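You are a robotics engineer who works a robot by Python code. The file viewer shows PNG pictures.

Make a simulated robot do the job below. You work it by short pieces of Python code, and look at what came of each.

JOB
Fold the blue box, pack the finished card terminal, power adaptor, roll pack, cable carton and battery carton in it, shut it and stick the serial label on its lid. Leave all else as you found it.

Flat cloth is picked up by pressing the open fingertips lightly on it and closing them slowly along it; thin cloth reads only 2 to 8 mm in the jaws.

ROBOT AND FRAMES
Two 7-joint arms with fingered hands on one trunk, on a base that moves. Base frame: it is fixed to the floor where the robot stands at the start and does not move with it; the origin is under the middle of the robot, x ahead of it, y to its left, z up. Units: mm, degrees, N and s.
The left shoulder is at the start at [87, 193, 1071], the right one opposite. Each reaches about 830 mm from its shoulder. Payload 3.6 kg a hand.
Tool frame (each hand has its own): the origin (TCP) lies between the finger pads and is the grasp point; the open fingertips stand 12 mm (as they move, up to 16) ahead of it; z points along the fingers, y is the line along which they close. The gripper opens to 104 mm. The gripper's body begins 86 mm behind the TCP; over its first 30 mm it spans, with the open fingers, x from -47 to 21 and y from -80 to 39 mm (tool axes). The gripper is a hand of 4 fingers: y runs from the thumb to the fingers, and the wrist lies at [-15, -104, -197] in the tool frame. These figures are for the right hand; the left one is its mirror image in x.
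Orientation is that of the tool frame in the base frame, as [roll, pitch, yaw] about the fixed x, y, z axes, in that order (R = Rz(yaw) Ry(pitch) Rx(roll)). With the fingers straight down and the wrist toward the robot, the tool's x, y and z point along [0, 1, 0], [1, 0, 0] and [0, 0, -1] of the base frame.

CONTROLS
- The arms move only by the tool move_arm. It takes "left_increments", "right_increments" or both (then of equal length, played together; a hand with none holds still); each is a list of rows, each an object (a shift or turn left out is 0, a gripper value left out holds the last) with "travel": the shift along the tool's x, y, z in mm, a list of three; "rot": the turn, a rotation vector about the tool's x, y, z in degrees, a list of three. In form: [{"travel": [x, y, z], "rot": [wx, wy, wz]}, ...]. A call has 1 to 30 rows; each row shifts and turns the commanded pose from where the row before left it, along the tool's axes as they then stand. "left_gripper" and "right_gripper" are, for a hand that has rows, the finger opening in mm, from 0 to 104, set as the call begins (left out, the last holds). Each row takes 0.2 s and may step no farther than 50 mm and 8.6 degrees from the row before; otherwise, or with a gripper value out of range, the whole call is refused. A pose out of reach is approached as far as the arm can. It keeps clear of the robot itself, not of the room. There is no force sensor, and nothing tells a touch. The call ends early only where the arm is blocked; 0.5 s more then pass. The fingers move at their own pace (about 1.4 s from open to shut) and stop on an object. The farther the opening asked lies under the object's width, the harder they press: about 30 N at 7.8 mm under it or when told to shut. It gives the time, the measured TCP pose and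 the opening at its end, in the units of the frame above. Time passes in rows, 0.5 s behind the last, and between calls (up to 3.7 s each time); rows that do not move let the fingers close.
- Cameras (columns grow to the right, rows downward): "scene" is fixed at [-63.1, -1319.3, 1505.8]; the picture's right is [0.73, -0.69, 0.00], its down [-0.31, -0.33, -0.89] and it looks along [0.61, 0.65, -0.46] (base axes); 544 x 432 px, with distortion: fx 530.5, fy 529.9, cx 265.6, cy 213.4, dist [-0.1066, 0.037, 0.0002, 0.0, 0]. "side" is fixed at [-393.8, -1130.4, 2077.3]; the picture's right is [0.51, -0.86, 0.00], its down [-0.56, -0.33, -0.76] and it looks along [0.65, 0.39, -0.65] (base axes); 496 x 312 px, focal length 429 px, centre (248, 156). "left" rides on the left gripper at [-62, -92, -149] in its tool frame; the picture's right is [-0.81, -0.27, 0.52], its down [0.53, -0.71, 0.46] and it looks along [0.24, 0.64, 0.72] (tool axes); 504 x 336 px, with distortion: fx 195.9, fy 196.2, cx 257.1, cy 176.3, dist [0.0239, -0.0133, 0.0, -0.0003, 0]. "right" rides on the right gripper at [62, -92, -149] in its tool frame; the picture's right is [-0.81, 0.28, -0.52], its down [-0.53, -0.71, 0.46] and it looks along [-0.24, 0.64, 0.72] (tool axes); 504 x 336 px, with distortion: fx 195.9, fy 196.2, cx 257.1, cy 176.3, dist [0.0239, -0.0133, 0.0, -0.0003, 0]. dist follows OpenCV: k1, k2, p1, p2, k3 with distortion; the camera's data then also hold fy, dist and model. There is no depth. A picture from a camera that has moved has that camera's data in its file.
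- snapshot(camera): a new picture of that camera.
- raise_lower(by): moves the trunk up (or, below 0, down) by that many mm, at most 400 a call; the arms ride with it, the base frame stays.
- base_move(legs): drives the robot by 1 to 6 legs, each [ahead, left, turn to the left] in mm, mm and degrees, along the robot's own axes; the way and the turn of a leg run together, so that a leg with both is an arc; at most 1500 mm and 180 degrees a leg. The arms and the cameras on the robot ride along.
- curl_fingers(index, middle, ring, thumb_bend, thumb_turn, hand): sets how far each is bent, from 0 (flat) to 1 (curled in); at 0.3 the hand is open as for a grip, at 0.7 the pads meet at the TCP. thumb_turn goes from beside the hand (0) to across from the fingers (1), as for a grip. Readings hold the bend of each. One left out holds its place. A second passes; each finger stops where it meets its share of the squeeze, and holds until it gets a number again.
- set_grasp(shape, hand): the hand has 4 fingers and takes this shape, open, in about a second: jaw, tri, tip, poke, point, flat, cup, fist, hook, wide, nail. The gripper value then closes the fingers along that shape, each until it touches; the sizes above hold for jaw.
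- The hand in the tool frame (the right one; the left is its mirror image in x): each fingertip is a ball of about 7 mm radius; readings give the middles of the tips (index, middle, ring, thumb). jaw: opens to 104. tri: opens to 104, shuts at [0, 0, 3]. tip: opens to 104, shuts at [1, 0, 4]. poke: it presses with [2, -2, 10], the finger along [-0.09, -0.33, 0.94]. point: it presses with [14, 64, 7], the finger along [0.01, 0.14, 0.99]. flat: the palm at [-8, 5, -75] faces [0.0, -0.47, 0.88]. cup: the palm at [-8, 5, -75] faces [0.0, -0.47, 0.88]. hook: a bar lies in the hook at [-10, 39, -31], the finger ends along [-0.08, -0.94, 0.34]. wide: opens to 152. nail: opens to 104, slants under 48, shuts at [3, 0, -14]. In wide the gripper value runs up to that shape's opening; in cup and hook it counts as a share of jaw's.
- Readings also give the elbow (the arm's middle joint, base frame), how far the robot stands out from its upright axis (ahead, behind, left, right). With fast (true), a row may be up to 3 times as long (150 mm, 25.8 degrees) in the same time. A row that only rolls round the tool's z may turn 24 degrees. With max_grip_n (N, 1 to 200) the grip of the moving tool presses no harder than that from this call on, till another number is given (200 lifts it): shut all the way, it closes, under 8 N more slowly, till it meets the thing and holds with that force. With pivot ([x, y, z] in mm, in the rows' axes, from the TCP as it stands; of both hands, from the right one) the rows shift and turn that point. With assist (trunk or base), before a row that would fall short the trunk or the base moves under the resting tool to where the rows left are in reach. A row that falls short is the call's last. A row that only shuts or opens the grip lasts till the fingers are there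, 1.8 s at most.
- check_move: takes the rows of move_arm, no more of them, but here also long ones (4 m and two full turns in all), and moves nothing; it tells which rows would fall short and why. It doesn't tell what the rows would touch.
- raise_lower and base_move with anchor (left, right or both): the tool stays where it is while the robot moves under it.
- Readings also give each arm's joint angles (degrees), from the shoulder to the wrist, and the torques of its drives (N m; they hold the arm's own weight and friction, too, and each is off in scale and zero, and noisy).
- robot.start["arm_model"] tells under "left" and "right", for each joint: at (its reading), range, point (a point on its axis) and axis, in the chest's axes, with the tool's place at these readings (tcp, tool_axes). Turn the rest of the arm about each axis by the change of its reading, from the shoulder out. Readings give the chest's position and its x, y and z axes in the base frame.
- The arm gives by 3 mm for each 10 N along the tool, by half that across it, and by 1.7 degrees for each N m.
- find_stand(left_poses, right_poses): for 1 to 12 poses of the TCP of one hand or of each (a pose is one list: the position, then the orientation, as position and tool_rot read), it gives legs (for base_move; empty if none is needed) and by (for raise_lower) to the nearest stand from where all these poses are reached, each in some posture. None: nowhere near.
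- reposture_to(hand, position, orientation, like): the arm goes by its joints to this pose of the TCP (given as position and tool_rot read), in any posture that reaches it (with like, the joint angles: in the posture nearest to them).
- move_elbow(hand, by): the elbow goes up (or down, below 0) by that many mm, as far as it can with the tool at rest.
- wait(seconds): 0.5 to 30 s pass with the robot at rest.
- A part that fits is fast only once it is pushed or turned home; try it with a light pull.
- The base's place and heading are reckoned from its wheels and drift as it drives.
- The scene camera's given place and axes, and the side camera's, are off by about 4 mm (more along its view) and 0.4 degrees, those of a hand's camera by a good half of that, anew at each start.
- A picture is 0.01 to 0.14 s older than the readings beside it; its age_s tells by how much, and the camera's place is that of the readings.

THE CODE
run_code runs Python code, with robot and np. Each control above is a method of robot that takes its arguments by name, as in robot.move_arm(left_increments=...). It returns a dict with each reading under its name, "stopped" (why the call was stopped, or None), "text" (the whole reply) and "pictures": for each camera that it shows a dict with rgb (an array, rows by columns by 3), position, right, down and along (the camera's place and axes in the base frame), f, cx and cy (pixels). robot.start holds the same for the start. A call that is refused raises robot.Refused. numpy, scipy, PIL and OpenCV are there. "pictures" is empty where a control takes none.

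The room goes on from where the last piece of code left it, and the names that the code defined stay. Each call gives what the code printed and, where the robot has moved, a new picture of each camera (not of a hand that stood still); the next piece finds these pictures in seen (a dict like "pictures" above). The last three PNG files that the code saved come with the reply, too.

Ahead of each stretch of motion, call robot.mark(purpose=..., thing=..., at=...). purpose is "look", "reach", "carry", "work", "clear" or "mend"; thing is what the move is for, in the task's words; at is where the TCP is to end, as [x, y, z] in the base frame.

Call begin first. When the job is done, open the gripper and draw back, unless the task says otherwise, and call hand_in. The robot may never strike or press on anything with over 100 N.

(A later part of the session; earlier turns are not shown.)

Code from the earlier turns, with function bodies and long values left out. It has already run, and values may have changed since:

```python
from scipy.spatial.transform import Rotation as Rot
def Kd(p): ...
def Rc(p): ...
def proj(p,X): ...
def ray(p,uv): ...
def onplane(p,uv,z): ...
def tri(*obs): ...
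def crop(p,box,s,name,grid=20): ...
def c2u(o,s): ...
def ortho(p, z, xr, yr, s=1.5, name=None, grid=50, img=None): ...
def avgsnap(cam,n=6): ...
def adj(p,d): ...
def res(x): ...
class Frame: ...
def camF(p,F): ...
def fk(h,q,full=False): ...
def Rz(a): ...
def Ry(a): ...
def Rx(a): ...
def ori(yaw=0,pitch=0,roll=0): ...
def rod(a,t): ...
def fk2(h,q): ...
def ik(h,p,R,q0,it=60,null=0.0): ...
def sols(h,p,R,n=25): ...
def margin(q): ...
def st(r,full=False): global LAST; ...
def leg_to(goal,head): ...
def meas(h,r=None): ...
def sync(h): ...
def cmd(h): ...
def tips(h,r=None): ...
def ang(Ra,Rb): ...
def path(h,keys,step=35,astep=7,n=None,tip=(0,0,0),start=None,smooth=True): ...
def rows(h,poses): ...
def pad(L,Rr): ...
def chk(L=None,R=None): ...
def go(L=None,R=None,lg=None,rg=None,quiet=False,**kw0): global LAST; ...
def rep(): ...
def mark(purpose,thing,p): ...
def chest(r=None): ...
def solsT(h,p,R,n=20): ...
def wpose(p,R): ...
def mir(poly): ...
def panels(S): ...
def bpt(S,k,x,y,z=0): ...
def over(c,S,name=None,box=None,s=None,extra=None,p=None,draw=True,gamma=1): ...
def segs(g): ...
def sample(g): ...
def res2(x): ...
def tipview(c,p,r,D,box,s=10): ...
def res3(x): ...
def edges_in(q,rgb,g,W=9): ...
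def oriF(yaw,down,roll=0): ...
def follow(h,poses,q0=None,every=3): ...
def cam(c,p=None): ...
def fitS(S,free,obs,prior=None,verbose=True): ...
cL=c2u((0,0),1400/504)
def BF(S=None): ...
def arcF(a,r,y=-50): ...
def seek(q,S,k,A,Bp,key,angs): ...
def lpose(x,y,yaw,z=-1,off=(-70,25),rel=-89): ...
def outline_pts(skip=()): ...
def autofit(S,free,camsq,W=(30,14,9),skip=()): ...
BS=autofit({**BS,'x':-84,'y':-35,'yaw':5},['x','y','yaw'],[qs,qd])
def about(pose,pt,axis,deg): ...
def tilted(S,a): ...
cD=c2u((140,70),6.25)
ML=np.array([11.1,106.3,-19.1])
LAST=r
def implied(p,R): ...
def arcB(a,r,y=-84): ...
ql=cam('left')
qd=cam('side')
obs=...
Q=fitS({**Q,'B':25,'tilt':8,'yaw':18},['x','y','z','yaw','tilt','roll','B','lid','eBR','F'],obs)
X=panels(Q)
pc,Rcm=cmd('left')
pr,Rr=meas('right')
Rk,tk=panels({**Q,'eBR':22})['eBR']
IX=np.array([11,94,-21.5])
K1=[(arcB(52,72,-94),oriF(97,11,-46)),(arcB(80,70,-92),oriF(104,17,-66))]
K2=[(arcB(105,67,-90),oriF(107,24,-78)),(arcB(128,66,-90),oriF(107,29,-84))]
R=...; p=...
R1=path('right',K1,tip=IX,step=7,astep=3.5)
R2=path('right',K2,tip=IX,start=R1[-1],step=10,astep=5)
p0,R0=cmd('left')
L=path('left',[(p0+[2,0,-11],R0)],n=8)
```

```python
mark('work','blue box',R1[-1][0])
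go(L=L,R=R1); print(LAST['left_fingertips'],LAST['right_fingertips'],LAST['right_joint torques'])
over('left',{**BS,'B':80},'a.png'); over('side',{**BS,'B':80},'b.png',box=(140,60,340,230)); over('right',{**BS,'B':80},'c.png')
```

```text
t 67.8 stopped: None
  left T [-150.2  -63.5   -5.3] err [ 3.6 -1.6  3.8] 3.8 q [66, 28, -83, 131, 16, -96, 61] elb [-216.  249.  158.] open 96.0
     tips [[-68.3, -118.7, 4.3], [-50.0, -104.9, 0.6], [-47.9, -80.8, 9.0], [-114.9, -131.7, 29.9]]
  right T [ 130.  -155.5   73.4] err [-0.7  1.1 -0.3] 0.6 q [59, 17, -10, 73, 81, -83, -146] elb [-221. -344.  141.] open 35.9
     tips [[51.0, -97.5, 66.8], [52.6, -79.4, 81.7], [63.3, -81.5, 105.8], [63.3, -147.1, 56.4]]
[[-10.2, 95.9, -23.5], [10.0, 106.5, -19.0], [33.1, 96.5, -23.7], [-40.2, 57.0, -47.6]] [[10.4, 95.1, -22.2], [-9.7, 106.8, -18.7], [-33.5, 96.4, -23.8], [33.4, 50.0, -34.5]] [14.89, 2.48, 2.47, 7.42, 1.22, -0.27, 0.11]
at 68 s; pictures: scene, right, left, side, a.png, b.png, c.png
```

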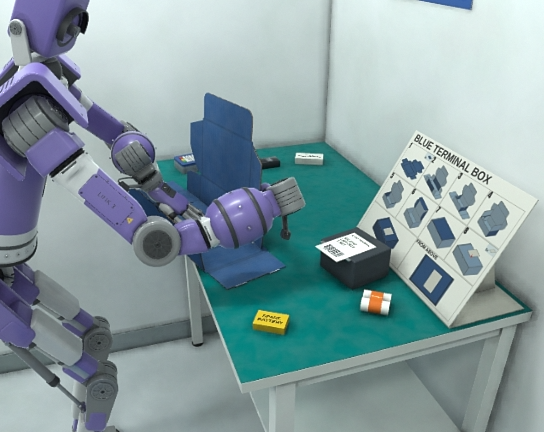

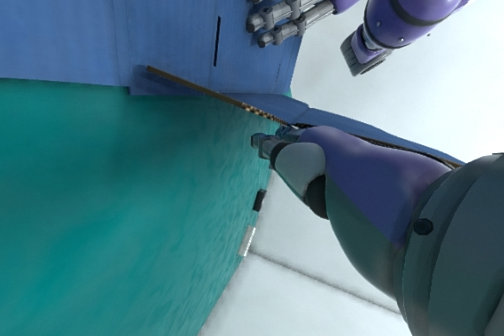

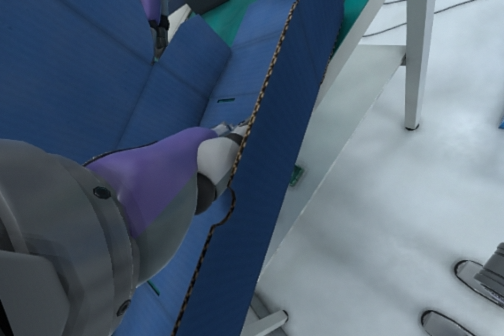

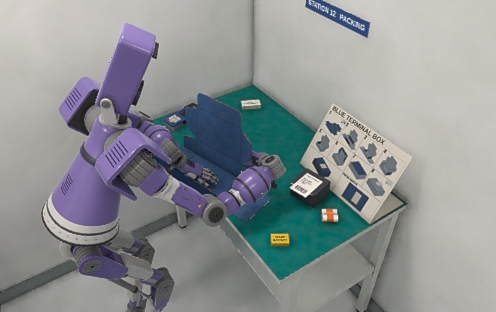

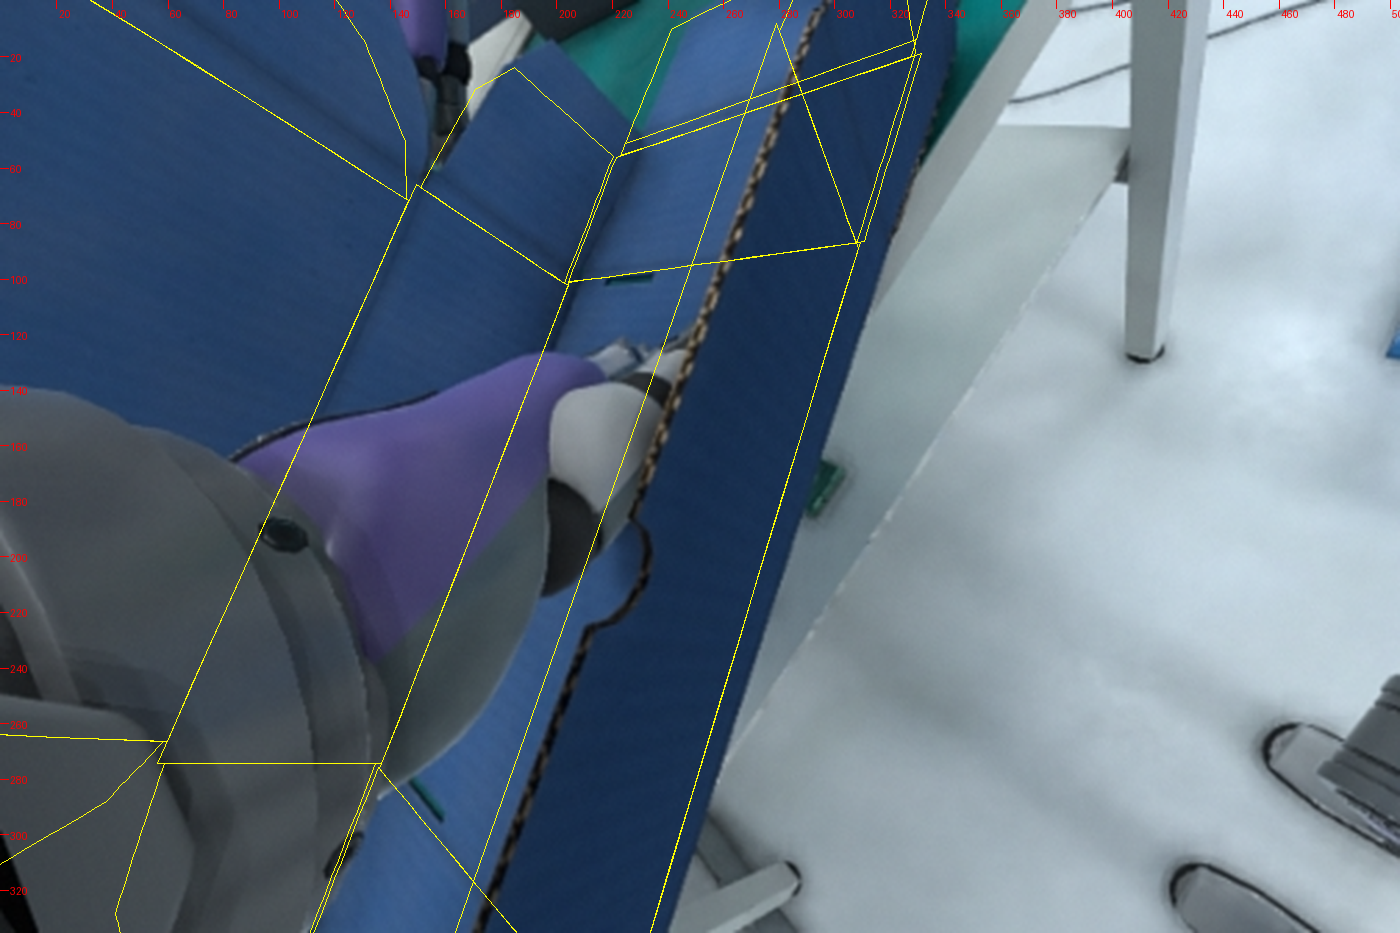

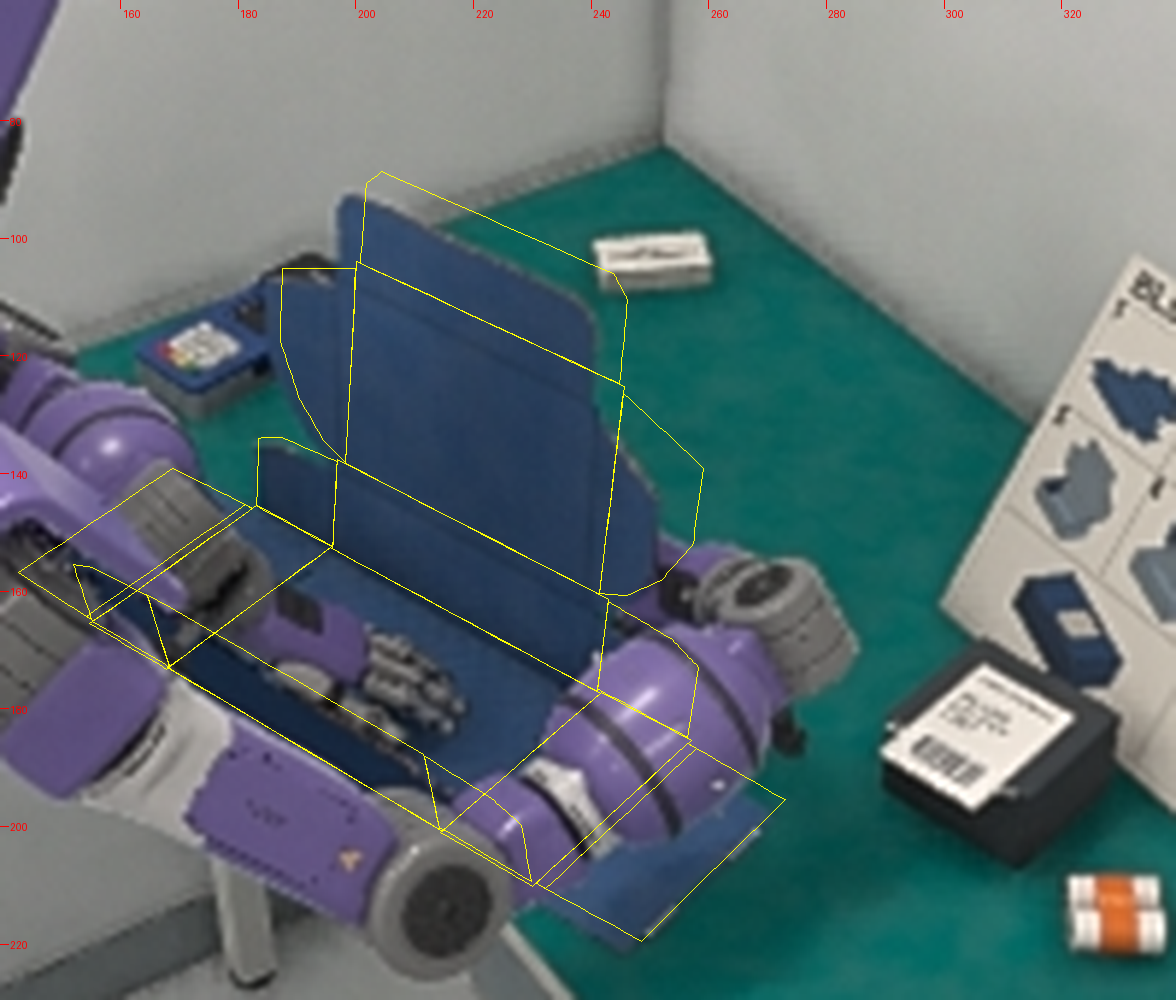

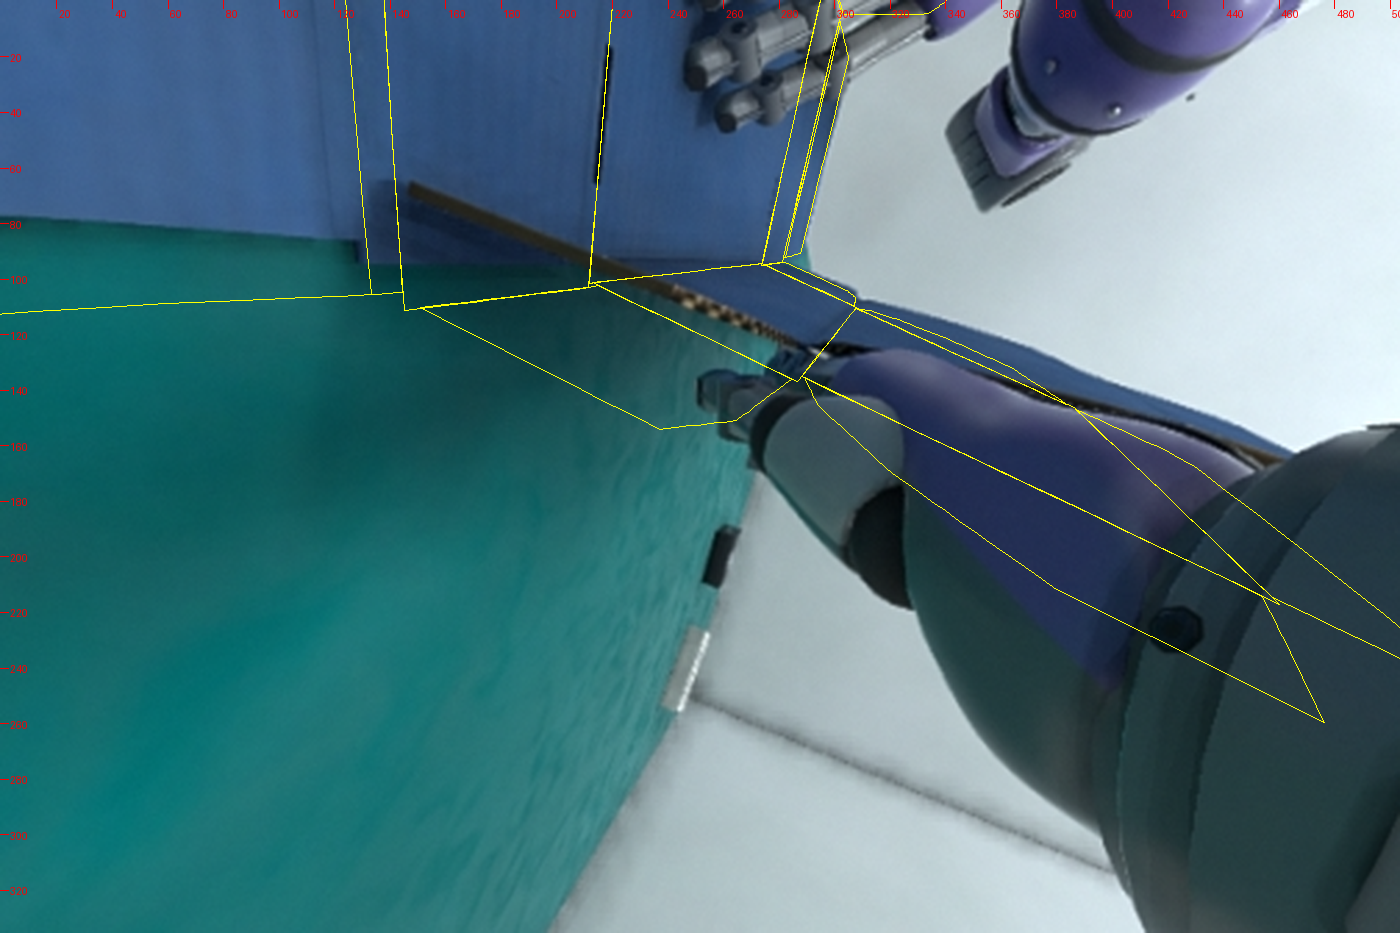

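```python
ql=cam('left'); qr=cam('right'); qd=cam('side'); cD2=c2u((140,60),1000/170)
obs=[(ql,'base',(62.5,-126.8),cL(606,281)),(ql,'base',(29,-126.8),cL(652,277)),(ql,'base',(29,126.8),cL(442,819)),(ql,'F',((-167,-100),(-167,100)),cL(725,268)),(ql,'F',((-167,-100),(-167,100)),cL(500,880)),
(qr,'SR',(88,-214),cL(360,263)),(qr,'base',(62.5,-126.8),cL(597,185)),(qr,'base',(29,-126.8),cL(609,45)),(qr,'eBR',(89,-212),cL(410,189)),(qr,'eBR',(150,-212),cL(675,288)),(ql,'eBR',(150,-212),cL(556,40)),(ql,'lid',(167,-122),cL(424,184)),
(qd,'lid',(335.5,-120),cD2(596,420)),(qd,'dL',(303,193.5),cD2(268,280)),(qd,'IR',(-81,-300.4),cD2(630,953)),(qd,'eBL',(150,212),cD2(258,443))]
Q=fitS({**BS,'B':83},['x','y','yaw','B','lid','eBR','F'],obs)
B=BF(Q); pc,Rch=chest(); pts=fk2('left',LAST['left_joint angles'])[2]@Rch.T+pc
for t,rad in ((0,48),(.2,55),(.35,65),(.55,65)):
    b=B.l(pts[5]+(pts[3]-pts[5])*t); d=np.hypot(86.5-b[0],b[2]); print(b,'r',round(d),'limit',180-np.degrees(np.arctan2(b[2],86.5-b[0])+np.arcsin(rad/d)))
print(B.l(tips('left')),B.l(tips('right')))
```

```text
{'yaw': 15.3, 'F': 80.5, 'x': -82.3, 'y': -47.0, 'B': 85.6, 'lid': 1.1, 'eBR': 9.3} res [-0.3, -0.4, -0.9, -0.5, 0.6, -3.1, -0.2, 0.3, 7.7, -0.3, 1.3, -1.9, 1.4, 2.6, -2.1, -0.1, 3.5, 0.2, -3.2, -1.2, 0.6, -0.4, -0.1, -1.9, -0.5, 0.3, 0.1, 0.0, 0.1, 0.0]
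[-131.    49.1  204.7] r 299 limit 127.49496217215147
[-115.1  104.   195.2] r 281 limit 124.61853104053688
[-103.2  145.2  188.1] r 267 limit 121.14904578087535
[-87.2 200.  178.7] r 249 limit 119.07773886217157
[[ -5.4 -72.9   4.3]
 [ 15.9 -64.4   0.6]
 [ 24.2 -41.7   9. ]
 [-53.8 -73.   29.9]] [[ 115.2  -83.9   66.8]
 [ 121.6  -66.8   81.7]
 [ 131.4  -71.7  105.8]
 [ 114.  -134.9   56.4]]
at 68 s; pictures: none, as the robot has not moved
```

```python
BS.update(x=-82.3,y=-47,yaw=15.3,F=80.5); B=BF()
K2=[(arcB(98,68,-86),oriF(107,23,-78)),(arcB(115,66,-86),oriF(108,27,-86)),(arcB(129,65,-86),oriF(108,29,-90))]
R2=path('right',K2,tip=IX,step=7,astep=4); chk(R=R2); print(len(R2))
mark('work','blue box',R2[-1][0])
go(R=R2); print(LAST['left_fingertips'],LAST['right_fingertips'],LAST['right_joint torques'])
over('scene',{**BS,'B':129},'a.png',box=(110,90,390,310)); over('side',{**BS,'B':129},'b.png',box=(140,60,340,230)); over('right',{**BS,'B':129},'c.png')
```

```text
check: every row is in reach
10
t 70.5 stopped: None
  left T [-150.3  -64.3   -2.8] err [ 3.5 -2.4  6.3] 4.1 q [66, 28, -83, 131, 16, -96, 61] elb [-216.  249.  158.] open 96.0
     tips [[-68.8, -120.0, 7.3], [-50.3, -106.3, 3.7], [-48.2, -82.2, 12.0], [-115.5, -132.5, 32.8]]
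  right T [  71.9 -152.8  103.4] err [ 1.4 -1.   1.9] 0.8 q [48, 22, -8, 94, 84, -84, -164] elb [-273. -371.  115.] open 35.7
     tips [[-2.5, -114.9, 59.5], [-14.8, -95.8, 71.6], [-15.3, -95.2, 96.4], [18.1, -161.0, 60.4]]
[[-10.2, 95.9, -23.5], [10.0, 106.5, -19.0], [33.1, 96.5, -23.7], [-40.2, 57.0, -47.6]] [[9.7, 91.9, -19.1], [-11.5, 106.4, -18.2], [-33.5, 96.4, -23.8], [33.4, 50.0, -34.5]] [10.27, 4.36, 1.99, 6.5, 0.47, -0.67, -0.06]
at 71 s; pictures: scene, right, side, a.png, b.png, c.png
```

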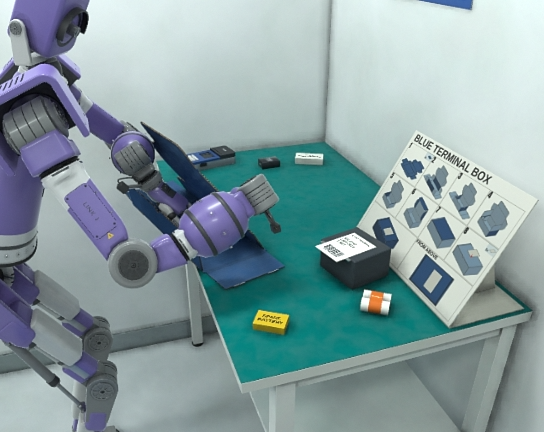

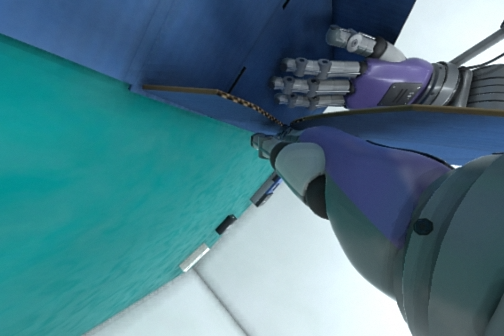

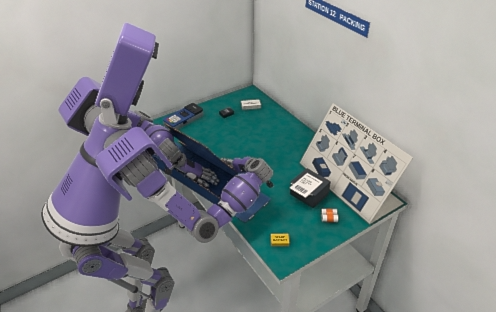

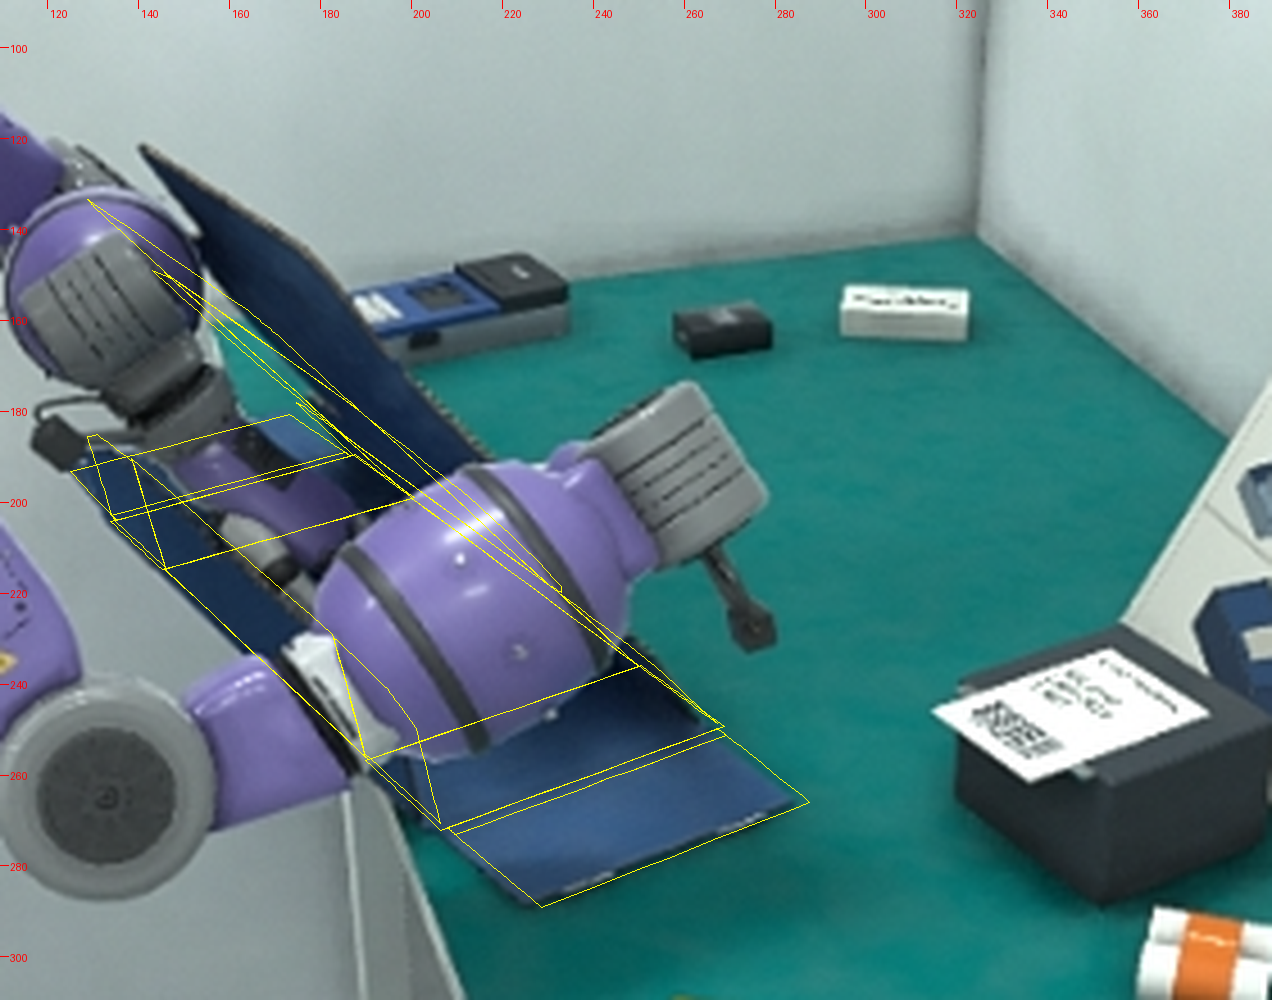

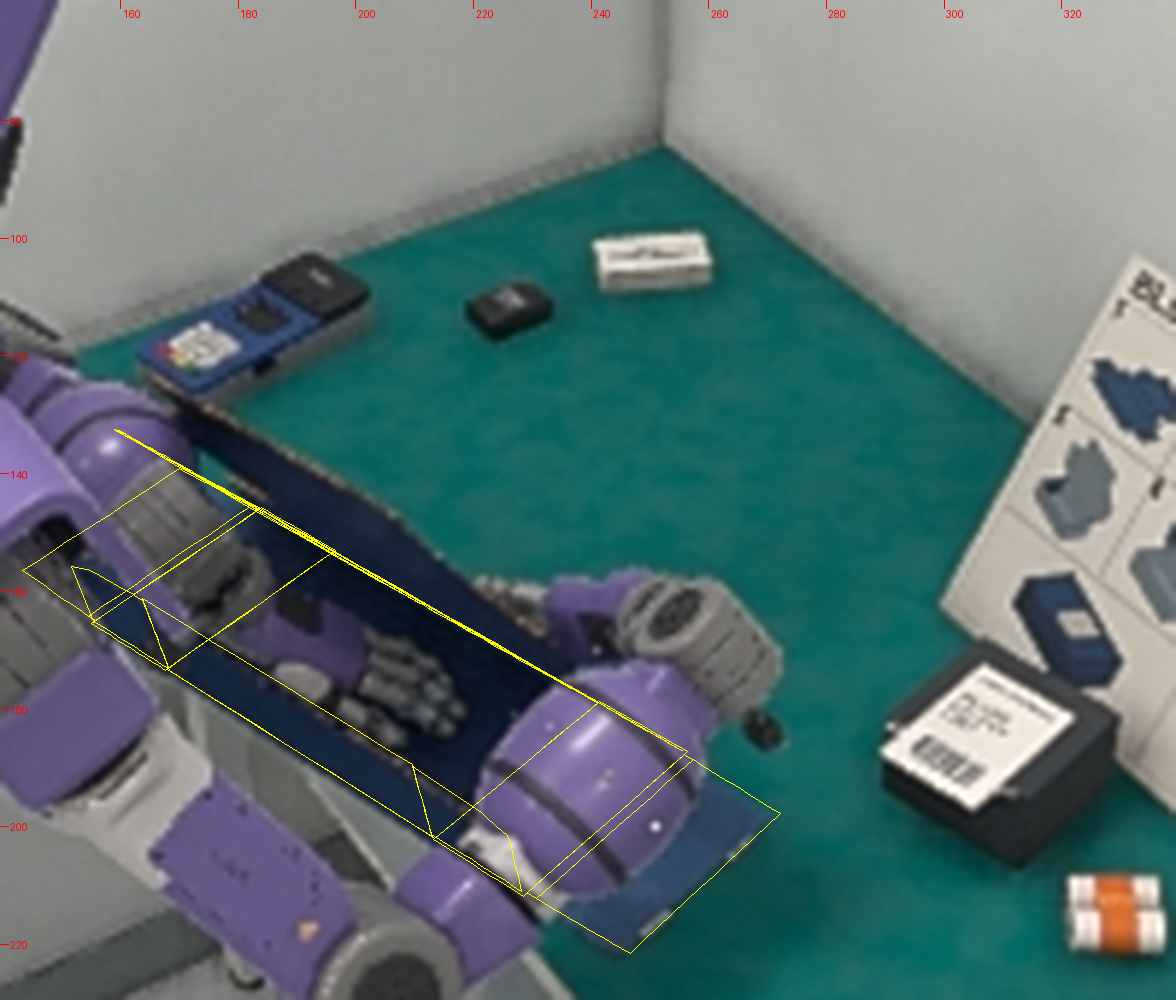

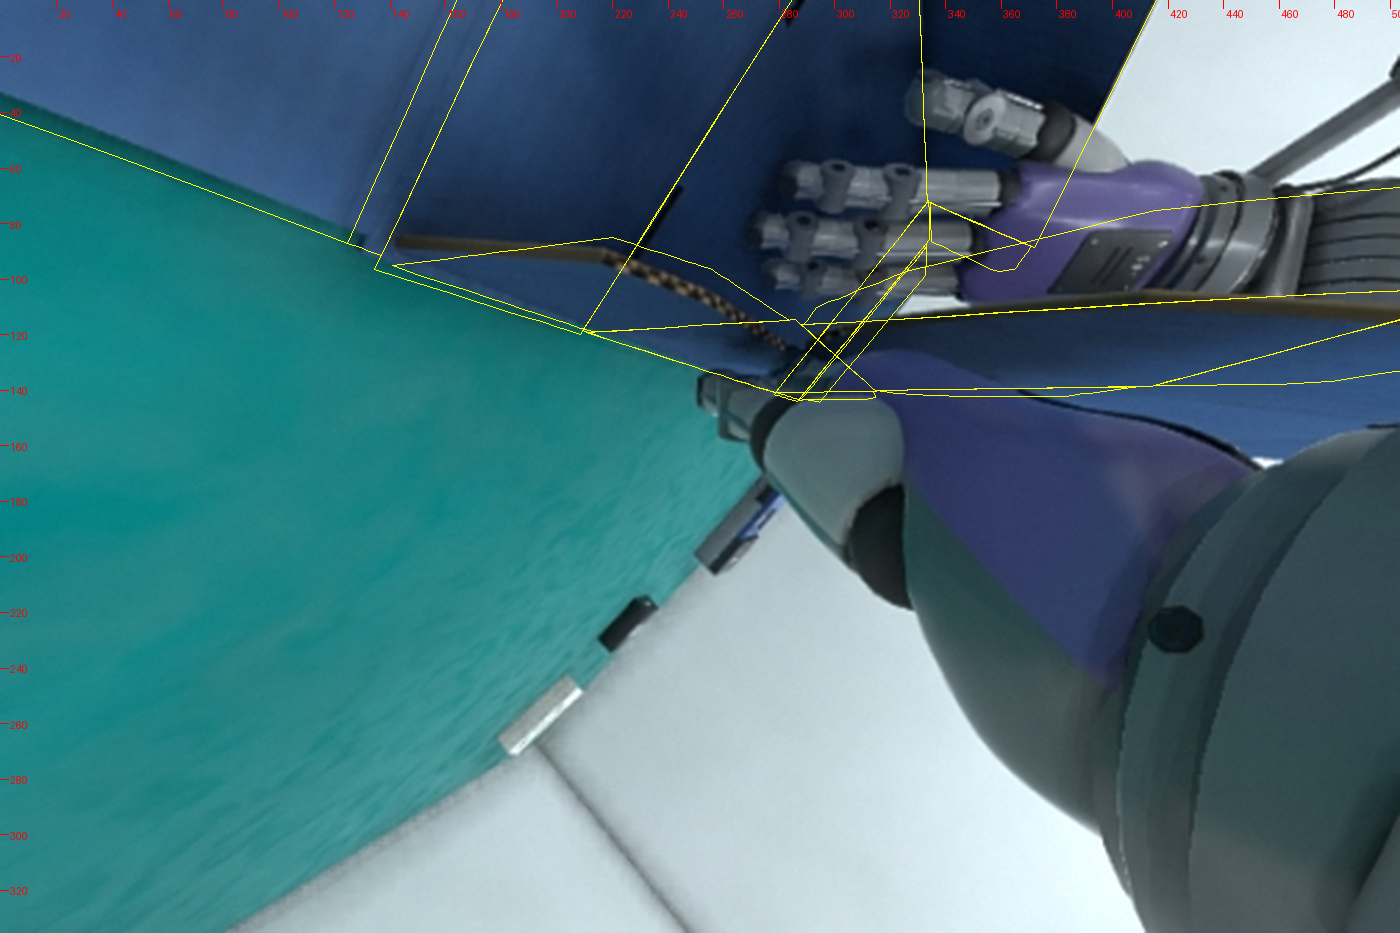

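```python
qs=cam('scene'); qr=cam('right'); qd=cam('side'); ql=cam('left'); cS2=c2u((110,90),1000/220)
obs=[(qr,'base',(62.5,-126.8),cL(643,247)),(qr,'base',(29,-126.8),cL(681,186)),(qr,'SR',(88,-214),cL(358,252)),(qr,'eBR',(89,-212),cL(397,241)),(qr,'eBR',(150,-212),cL(606,256)),(qr,'eBR',(161,-188),cL(700,293)),(qr,'eBR',((165,-130.5),(161,-188)),cL(775,343)),(qr,'dR',(243,-193.5),cL(1150,297)),
(qs,'IR',(-81,-300.4),cS2(530,906)),(qs,'IR',(81,-300.4),cS2(797,803)),(qs,'tuck',(408,108),cS2(142,146)),(qs,'tuck',(408,-108),cS2(300,245))]
Q=fitS({**BS,'B':124},['x','y','yaw','B','lid','eBR','dR'],obs)
over('left',Q,'a.png',gamma=.6); over('right',Q,'b.png',gamma=.7)
```

```text
{'yaw': 14.8, 'F': 80.5, 'x': -83.1, 'y': -49.7, 'B': 120.4, 'lid': 1.4, 'eBR': 1.6, 'dR': 3.6} res [-5.9, 9.0, -0.3, 0.9, 3.4, 0.3, -3.6, -0.3, 2.4, -0.0, 3.9, 1.3, -0.8, 3.6, 0.2, 1.3, 1.3, 2.2, 1.0, 0.2, 0.5, 3.3, 3.1]
at 71 s; pictures: a.png, b.png
```

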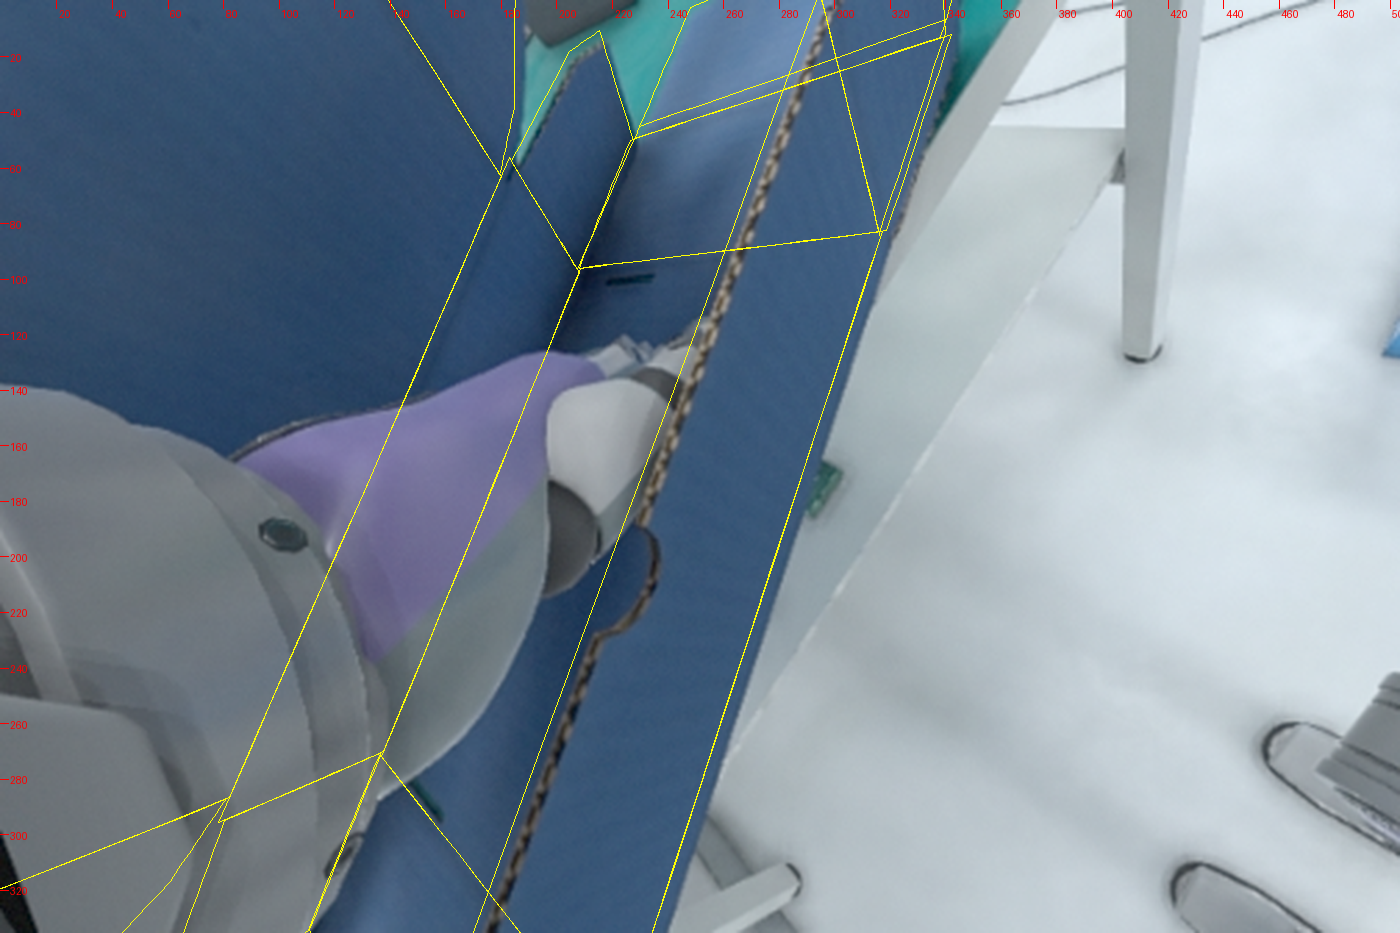

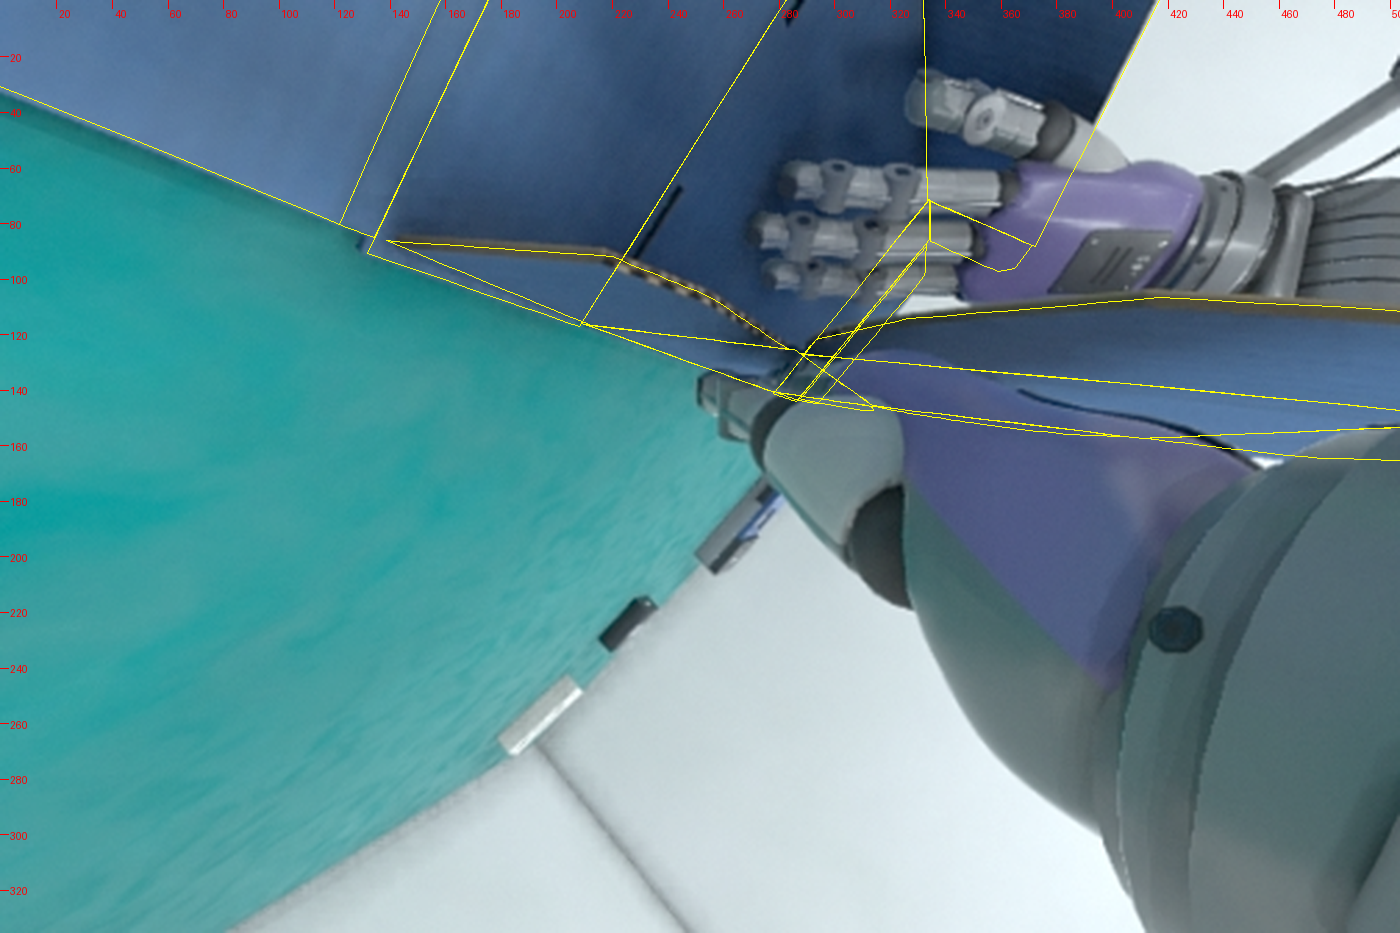

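```python
BS.update(x=-83.1,y=-49.5,yaw=14.8,F=78); B=BF()
K2=[(arcB(137,63,-86),oriF(107,29,-88)),(arcB(144,61,-86),oriF(106,30,-88))]
R2=path('right',K2,tip=IX,step=5,astep=4); chk(R=R2); print(len(R2))
go(R=R2); print(LAST['left_fingertips'],LAST['right_fingertips'],LAST['right_joint torques'])
over('scene',{**BS,'B':133},'a.png',box=(110,90,390,310)); over('right',{**BS,'B':133},'c.png',gamma=.7)
```

```text
check: every row is in reach
4
t 71.8 stopped: None
  left T [-151.5  -63.7   -3.4] err [ 2.3 -1.7  5.7] 3.8 q [66, 28, -83, 131, 16, -96, 61] elb [-216.  249.  158.] open 96.0
     tips [[-70.1, -119.6, 6.2], [-51.7, -105.0, 3.6], [-49.4, -81.9, 11.0], [-117.7, -132.5, 30.7]]
  right T [  61.9 -160.1   92.1] err [3.6 0.4 4.5] 1.0 q [45, 23, -7, 97, 82, -82, -161] elb [-292. -376.  111.] open 36.7
     tips [[-10.6, -116.2, 54.3], [-22.4, -98.8, 61.6], [-22.2, -97.8, 86.4], [6.6, -165.9, 50.6]]
[[-10.2, 95.9, -23.5], [10.9, 105.9, -19.9], [33.1, 96.5, -23.7], [-41.1, 56.5, -46.6]] [[4.5, 90.9, -18.1], [-11.5, 106.4, -18.2], [-33.5, 96.4, -23.8], [33.4, 50.0, -34.5]] [7.08, 4.89, 0.39, 4.84, -0.35, -1.66, -0.17]
at 72 s; pictures: scene, right, side, a.png, c.png
```

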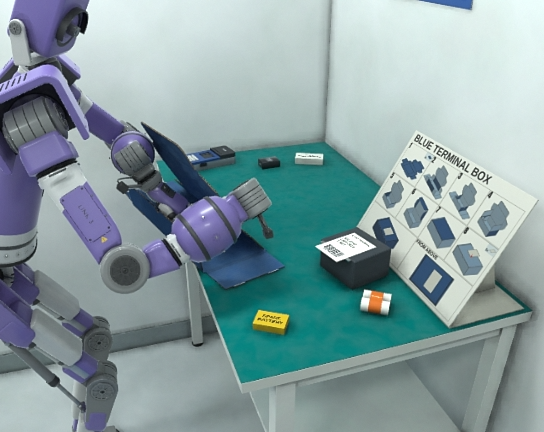

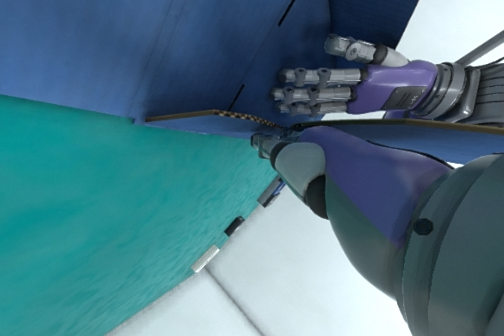

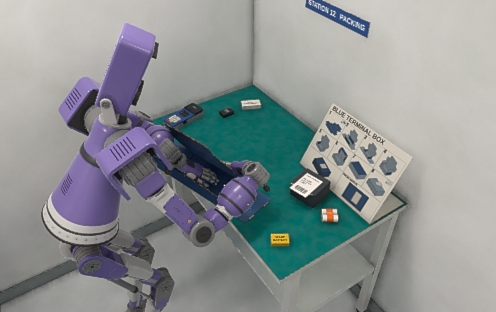

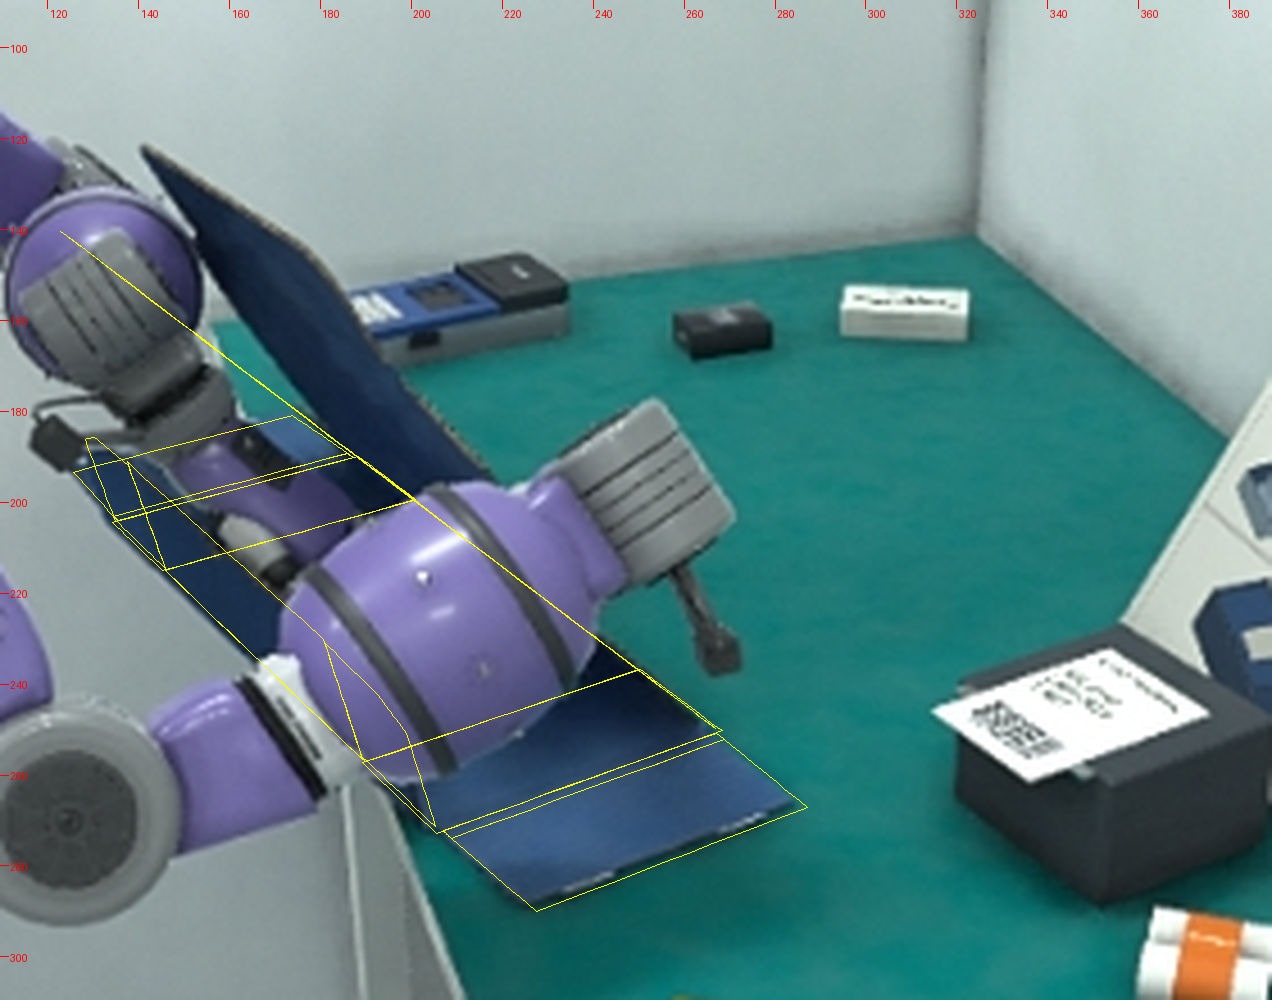

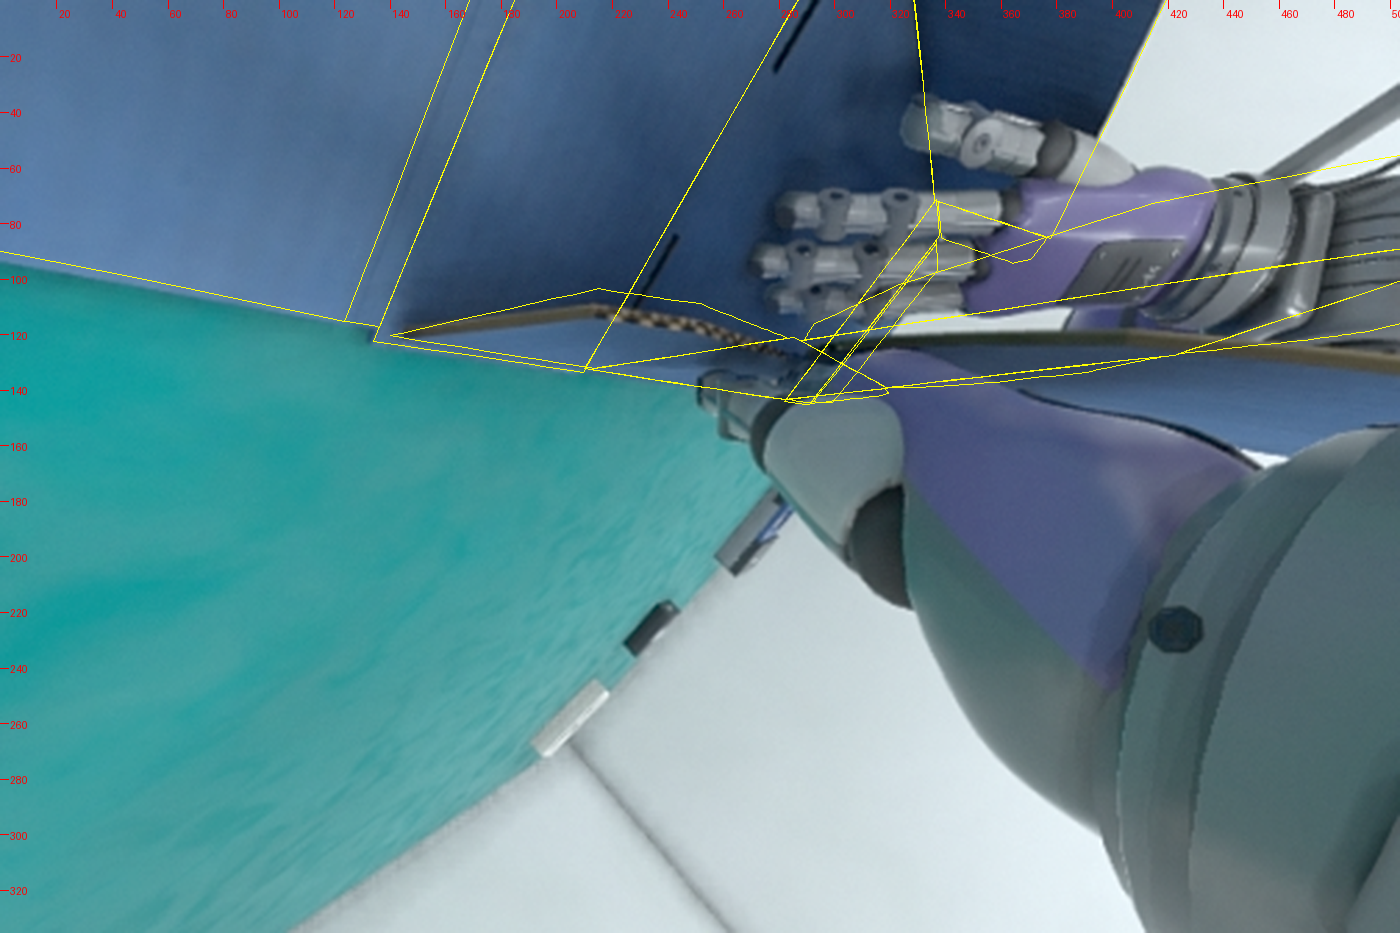

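```python
K=[(arcB(120,64,-86),oriF(107,27,-84)),(arcB(95,64,-88),oriF(107,24,-72)),(arcB(68,64,-92),oriF(108,22,-62))]
Rp=path('right',K,tip=IX,step=12,astep=5)
pm,Rm=meas('left'); pc_,Rc_=cmd('left')
Rl=oriF(B.th-38,41,6)
La=[cmd('left')]*(len(Rp)-1)
Lb=path('left',[(B.w([22,-55,22]),Rl),(B.w([62,40,22]),Rl)],tip=ML,step=18)
chk(L=La+Lb,R=Rp); follow('left',Lb); print(len(Rp),len(Lb))
mark('work','blue box',Lb[-1][0])
go(L=La+Lb,R=Rp)
over('scene',{**BS,'B':80},'a.png',box=(110,70,390,310)); over('left',{**BS,'B':80},'b.png',gamma=.7); over('right',{**BS,'B':80},'c.png',gamma=.7)
```

```text
check: every row is in reach
    0 [-152.  -61.   12.] [69, 27, -80, 131, 25, -99, 60] [-206.  245.  168.] 
    3 [-145.  -45.   27.] [73, 31, -79, 133, 31, -98, 62] [-198.  264.  188.] 
    6 [-138.    0.   27.] [74, 41, -79, 136, 33, -92, 60] [-214.  311.  212.] 
    8 [-135.   44.   27.] [75, 51, -79, 138, 35, -85, 56] [-240.  353.  235.] 
8 9
t 75.5 stopped: None
  left T [-133.3   44.3   21.3] err [ 1.3  0.3 -5.4] 0.6 q [67, 50, -71, 138, 34, -87, 52] elb [-253.  345.  215.] open 96.0
     tips [[-50.2, -10.1, 20.6], [-31.7, 4.8, 16.6], [-29.9, 28.0, 23.9], [-94.6, -24.5, 50.0]]
  right T [ 138.  -162.4   65.3] err [ 0.2 -2.1  0.6] 0.6 q [64, 18, -14, 69, 79, -86, -145] elb [-203. -347.  159.] open 36.4
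     tips [[55.3, -108.5, 57.7], [58.6, -89.2, 70.3], [69.8, -88.0, 93.6], [70.3, -158.2, 50.9]]
at 75 s; pictures: scene, right, left, side, a.png, b.png, c.png
```

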